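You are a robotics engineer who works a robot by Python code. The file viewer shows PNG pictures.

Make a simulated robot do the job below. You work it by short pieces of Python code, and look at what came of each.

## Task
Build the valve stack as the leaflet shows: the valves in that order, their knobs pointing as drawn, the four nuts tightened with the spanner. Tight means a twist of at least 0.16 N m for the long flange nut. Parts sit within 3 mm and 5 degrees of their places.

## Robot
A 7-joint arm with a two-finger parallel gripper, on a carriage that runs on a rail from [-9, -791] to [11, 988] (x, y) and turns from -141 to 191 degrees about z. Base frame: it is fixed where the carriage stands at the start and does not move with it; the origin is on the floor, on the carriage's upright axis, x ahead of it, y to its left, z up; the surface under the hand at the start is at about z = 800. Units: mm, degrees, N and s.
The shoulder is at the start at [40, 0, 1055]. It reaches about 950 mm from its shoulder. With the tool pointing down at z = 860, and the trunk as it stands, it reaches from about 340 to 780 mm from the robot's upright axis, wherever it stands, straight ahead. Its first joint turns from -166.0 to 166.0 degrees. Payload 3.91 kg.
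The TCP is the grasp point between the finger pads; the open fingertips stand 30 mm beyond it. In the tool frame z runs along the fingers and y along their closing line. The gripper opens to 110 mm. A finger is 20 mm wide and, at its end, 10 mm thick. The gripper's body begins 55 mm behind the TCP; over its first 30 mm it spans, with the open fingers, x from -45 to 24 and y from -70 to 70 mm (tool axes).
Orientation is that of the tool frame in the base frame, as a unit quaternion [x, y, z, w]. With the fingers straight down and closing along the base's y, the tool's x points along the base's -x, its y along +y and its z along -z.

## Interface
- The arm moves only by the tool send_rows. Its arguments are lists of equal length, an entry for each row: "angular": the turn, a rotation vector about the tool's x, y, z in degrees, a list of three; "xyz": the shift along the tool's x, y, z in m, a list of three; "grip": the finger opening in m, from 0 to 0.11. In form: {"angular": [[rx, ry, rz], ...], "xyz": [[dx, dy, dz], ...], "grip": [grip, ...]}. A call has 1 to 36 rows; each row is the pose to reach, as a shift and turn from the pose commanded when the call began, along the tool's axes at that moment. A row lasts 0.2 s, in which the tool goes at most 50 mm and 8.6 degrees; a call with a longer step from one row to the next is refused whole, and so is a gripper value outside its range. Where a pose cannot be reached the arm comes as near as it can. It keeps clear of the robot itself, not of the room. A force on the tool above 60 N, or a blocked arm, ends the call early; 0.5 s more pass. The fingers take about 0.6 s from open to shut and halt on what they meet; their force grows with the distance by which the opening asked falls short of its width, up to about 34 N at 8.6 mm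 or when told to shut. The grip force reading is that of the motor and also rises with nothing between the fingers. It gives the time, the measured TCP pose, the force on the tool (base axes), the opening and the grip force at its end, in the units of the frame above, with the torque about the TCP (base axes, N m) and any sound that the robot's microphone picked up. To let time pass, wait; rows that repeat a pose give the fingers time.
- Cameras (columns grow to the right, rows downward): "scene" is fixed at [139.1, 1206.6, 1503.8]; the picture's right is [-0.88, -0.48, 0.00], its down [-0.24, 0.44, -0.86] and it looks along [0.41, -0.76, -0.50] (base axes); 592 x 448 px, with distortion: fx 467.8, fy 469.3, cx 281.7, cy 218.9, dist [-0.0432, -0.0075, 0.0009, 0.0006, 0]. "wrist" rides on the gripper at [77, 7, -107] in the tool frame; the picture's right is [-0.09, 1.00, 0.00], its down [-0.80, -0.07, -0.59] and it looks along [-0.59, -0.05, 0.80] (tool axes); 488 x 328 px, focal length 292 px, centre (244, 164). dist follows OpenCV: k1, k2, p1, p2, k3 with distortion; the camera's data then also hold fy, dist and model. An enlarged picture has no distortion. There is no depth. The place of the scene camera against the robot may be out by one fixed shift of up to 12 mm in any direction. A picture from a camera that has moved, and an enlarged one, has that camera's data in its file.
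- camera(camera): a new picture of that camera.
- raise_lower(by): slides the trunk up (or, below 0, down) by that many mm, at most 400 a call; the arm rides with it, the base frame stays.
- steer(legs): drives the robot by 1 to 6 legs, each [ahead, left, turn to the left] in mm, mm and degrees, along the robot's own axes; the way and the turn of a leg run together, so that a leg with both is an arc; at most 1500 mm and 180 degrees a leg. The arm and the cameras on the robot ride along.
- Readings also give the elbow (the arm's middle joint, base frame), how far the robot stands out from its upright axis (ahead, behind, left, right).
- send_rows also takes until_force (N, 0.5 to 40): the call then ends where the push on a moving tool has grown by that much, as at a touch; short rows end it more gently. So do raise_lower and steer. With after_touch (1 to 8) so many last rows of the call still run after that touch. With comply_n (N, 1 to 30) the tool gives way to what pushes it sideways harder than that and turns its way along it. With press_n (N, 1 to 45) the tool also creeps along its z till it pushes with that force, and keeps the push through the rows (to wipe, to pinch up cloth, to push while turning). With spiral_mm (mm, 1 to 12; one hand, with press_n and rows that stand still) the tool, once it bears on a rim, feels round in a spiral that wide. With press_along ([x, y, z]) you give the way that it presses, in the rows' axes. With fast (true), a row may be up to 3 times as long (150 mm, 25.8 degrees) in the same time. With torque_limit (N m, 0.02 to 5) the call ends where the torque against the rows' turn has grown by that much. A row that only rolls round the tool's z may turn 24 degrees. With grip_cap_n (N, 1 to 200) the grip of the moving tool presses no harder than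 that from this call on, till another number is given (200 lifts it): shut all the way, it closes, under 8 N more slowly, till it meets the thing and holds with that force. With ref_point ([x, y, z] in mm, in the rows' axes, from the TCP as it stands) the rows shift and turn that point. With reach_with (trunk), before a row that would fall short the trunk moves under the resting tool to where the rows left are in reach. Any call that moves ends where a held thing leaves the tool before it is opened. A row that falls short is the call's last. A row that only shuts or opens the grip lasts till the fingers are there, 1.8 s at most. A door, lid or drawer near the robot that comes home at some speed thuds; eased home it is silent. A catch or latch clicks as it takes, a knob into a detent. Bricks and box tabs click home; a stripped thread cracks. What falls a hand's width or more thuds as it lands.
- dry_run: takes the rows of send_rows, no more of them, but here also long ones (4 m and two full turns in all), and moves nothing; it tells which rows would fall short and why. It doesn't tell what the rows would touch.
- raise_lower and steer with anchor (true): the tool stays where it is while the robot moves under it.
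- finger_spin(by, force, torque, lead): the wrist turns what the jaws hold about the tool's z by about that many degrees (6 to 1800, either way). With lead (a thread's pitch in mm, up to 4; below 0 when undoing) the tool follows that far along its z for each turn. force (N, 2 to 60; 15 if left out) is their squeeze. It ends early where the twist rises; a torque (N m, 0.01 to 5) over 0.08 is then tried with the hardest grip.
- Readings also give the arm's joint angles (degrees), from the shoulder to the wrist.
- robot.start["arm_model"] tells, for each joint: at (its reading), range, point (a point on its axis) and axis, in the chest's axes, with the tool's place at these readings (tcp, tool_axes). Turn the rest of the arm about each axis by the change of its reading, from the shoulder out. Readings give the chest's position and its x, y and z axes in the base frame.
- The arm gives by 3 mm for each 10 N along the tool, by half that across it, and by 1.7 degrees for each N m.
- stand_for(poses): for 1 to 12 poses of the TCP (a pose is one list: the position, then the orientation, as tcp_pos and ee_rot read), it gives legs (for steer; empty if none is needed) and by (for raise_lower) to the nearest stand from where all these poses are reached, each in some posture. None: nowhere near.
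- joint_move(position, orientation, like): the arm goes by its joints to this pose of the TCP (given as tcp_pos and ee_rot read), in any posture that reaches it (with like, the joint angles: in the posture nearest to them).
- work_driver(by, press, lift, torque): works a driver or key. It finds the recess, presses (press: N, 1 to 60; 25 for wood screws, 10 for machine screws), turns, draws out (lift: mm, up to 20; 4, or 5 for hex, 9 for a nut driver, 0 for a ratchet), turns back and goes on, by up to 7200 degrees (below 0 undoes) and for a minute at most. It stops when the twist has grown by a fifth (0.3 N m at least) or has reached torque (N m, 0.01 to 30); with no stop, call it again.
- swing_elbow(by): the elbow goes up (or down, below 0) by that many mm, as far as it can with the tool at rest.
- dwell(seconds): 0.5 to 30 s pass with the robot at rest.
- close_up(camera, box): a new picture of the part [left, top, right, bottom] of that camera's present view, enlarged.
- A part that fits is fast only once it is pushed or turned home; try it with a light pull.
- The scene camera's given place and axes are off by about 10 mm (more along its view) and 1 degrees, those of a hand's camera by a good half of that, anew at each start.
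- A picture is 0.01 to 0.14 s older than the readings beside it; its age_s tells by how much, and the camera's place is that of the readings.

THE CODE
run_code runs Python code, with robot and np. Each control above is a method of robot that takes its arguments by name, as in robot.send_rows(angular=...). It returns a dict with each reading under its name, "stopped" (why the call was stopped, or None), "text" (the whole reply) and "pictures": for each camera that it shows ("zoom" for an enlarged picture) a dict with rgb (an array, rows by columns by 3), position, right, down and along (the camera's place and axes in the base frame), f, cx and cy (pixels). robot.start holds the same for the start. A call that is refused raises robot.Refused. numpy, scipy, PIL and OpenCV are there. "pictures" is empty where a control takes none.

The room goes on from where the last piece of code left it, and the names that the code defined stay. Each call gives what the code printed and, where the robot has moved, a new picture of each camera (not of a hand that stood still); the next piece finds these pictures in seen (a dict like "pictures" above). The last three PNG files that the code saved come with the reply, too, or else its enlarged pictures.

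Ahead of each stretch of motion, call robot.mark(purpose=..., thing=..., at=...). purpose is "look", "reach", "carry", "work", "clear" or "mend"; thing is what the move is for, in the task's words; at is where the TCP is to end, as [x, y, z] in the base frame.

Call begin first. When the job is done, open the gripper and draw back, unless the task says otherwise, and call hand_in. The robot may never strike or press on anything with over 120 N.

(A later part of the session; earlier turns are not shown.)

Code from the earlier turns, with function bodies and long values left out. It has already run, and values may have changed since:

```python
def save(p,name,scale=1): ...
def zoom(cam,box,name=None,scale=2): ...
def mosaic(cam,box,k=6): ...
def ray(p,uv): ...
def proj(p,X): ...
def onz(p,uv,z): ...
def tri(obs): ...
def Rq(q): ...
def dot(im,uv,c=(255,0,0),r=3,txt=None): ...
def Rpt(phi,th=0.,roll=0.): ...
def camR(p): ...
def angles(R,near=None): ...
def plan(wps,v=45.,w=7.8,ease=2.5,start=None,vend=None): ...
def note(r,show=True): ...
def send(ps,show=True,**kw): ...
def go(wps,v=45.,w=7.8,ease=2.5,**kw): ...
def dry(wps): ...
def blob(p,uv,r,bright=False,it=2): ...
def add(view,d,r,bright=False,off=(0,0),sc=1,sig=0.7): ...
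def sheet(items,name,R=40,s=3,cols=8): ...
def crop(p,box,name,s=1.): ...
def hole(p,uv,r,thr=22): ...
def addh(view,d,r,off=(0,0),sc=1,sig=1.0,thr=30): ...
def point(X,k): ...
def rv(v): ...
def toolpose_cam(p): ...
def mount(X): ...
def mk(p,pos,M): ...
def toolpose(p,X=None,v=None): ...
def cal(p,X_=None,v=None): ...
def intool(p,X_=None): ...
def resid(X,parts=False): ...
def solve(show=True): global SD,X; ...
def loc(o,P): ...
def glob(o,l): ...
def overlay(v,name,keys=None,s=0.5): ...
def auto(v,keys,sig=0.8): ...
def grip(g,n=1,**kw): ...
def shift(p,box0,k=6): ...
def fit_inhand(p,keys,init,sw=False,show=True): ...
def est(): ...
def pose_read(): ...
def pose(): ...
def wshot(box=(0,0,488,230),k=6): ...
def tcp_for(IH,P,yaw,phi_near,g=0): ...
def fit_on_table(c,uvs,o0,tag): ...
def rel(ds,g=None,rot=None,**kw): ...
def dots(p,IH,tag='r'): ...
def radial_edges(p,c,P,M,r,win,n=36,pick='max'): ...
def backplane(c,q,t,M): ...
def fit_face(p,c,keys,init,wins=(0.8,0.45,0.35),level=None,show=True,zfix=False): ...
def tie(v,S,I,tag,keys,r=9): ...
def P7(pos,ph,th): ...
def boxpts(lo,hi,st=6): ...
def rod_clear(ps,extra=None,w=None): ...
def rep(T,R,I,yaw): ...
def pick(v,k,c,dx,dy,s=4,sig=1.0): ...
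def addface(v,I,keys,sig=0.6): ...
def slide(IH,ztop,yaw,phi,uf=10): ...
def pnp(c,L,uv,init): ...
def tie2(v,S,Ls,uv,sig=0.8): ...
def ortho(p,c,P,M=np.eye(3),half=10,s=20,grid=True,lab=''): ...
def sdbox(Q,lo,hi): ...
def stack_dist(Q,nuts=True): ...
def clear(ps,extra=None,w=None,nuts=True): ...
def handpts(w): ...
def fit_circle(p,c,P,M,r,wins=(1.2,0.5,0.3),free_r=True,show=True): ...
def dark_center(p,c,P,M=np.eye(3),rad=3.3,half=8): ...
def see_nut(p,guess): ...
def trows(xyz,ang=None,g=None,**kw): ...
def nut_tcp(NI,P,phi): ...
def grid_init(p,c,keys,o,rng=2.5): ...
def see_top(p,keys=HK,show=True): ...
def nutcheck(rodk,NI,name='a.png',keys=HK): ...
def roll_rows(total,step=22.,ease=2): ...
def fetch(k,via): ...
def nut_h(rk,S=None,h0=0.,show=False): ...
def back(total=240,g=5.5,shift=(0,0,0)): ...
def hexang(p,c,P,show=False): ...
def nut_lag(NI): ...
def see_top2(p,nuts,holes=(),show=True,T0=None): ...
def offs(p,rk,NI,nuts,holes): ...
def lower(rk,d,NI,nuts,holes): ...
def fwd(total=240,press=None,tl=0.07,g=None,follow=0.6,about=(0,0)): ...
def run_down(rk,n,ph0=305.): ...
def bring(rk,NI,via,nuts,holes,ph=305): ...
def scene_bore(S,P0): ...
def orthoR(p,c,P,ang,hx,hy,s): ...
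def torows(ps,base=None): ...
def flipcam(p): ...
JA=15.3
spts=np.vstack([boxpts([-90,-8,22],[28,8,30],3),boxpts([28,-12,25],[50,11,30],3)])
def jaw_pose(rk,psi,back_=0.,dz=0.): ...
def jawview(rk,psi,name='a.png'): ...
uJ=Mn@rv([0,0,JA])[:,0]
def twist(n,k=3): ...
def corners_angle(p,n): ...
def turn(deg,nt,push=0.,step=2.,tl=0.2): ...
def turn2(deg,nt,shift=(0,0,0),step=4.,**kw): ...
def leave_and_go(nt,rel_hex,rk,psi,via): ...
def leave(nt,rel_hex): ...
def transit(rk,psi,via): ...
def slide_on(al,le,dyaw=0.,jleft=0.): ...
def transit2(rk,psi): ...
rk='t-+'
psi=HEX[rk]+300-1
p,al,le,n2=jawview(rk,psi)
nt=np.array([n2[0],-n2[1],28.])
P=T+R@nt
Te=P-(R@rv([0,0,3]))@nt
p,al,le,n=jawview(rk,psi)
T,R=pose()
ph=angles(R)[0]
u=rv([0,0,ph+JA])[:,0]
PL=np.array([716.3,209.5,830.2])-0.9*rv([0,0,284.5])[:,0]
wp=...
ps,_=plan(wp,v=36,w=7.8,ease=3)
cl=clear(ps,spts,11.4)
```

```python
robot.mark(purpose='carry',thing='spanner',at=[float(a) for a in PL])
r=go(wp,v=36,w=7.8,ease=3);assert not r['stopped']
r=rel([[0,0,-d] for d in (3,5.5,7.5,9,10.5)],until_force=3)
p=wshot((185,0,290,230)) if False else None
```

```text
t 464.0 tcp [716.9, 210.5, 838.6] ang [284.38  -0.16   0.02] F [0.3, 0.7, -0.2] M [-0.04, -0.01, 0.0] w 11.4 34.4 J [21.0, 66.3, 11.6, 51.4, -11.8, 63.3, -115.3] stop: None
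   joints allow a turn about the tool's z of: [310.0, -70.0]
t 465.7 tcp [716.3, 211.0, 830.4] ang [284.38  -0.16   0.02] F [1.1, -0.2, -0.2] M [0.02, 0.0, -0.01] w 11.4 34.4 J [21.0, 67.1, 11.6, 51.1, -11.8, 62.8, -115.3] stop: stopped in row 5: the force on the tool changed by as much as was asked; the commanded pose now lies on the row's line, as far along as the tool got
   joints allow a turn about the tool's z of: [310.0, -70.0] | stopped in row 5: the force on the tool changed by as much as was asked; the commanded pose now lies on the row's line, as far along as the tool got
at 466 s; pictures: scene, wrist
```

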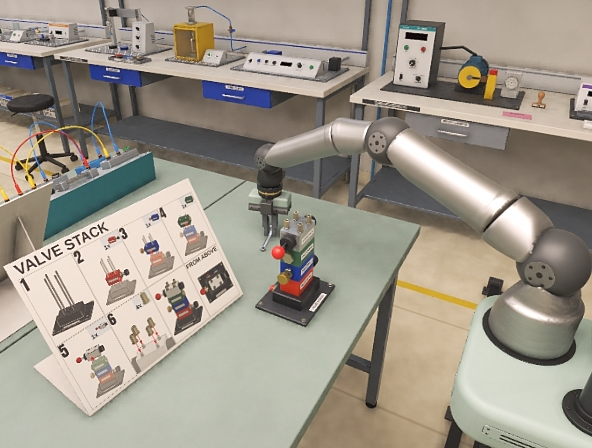

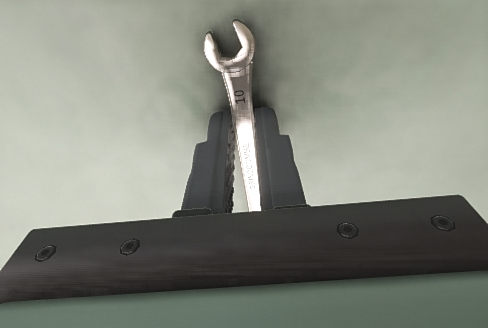

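```python
T,R=pose()
robot.mark(purpose='clear',thing='spanner',at=[700.,205.,980.])
dz=[0,0.5,4,16,40,72,104,130,145,150];dx=[0,0,0,0,-1,-4,-9,-13,-15.5,-16.3];g=[22,28,30,34,42,52,62,70,70,70]
ps=[(T+[dx[i],dx[i]/3,dz[i]],R,g[i]) for i in range(len(dz))]
print(clear(ps))
r=send(ps)
a=robot.close_up(camera='scene',box=[235,190,345,330]);save(a['pictures']['zoom'],'a.png',1)
b=robot.close_up(camera='scene',box=[265,200,330,260]);save(b['pictures']['zoom'],'b.png',1)
c=robot.close_up(camera='scene',box=[140,225,250,345]);save(c['pictures']['zoom'],'c.png',1)
```

```text
[150. 150. 151. 158. 160. 166. 173. 171. 172. 173.]
t 468.3 tcp [698.9, 206.0, 978.8] ang [284.38  -0.07   0.09] F [0.8, -0.1, -0.7] M [-0.02, -0.01, 0.01] w 70.1 0.1 J [22.7, 54.0, 13.0, 52.6, -10.8, 74.3, -116.4] stop: None
   joints allow a turn about the tool's z of: [310.0, -60.0]
at 468 s; pictures: scene, wrist, a.png, b.png, c.png
```

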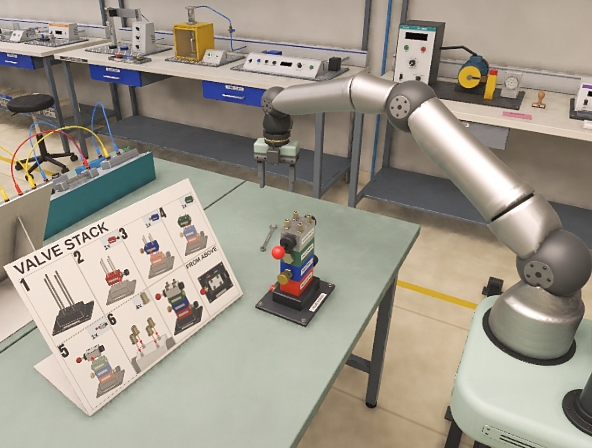

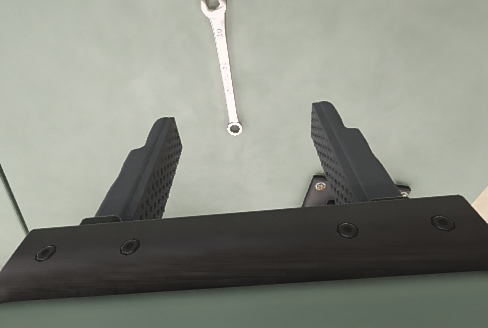

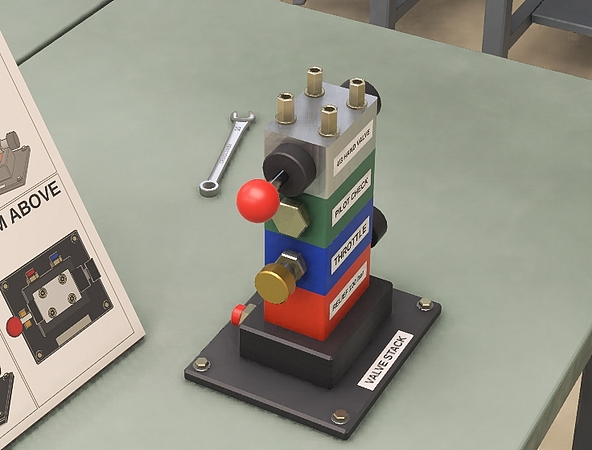

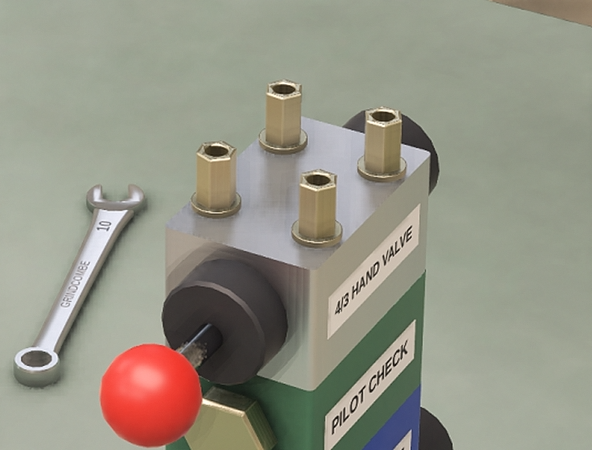

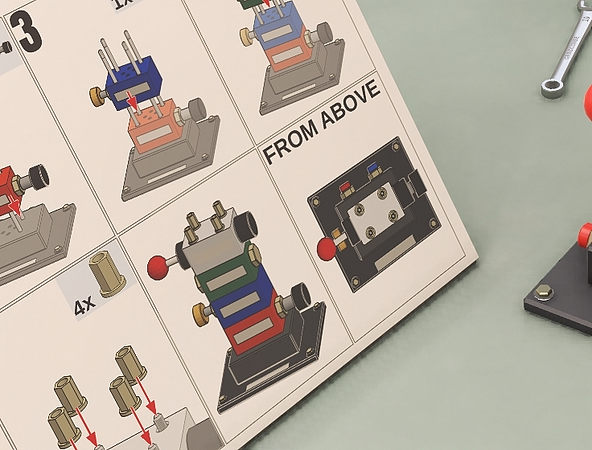

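Request:
hand_in()

```text
Handed in.
```

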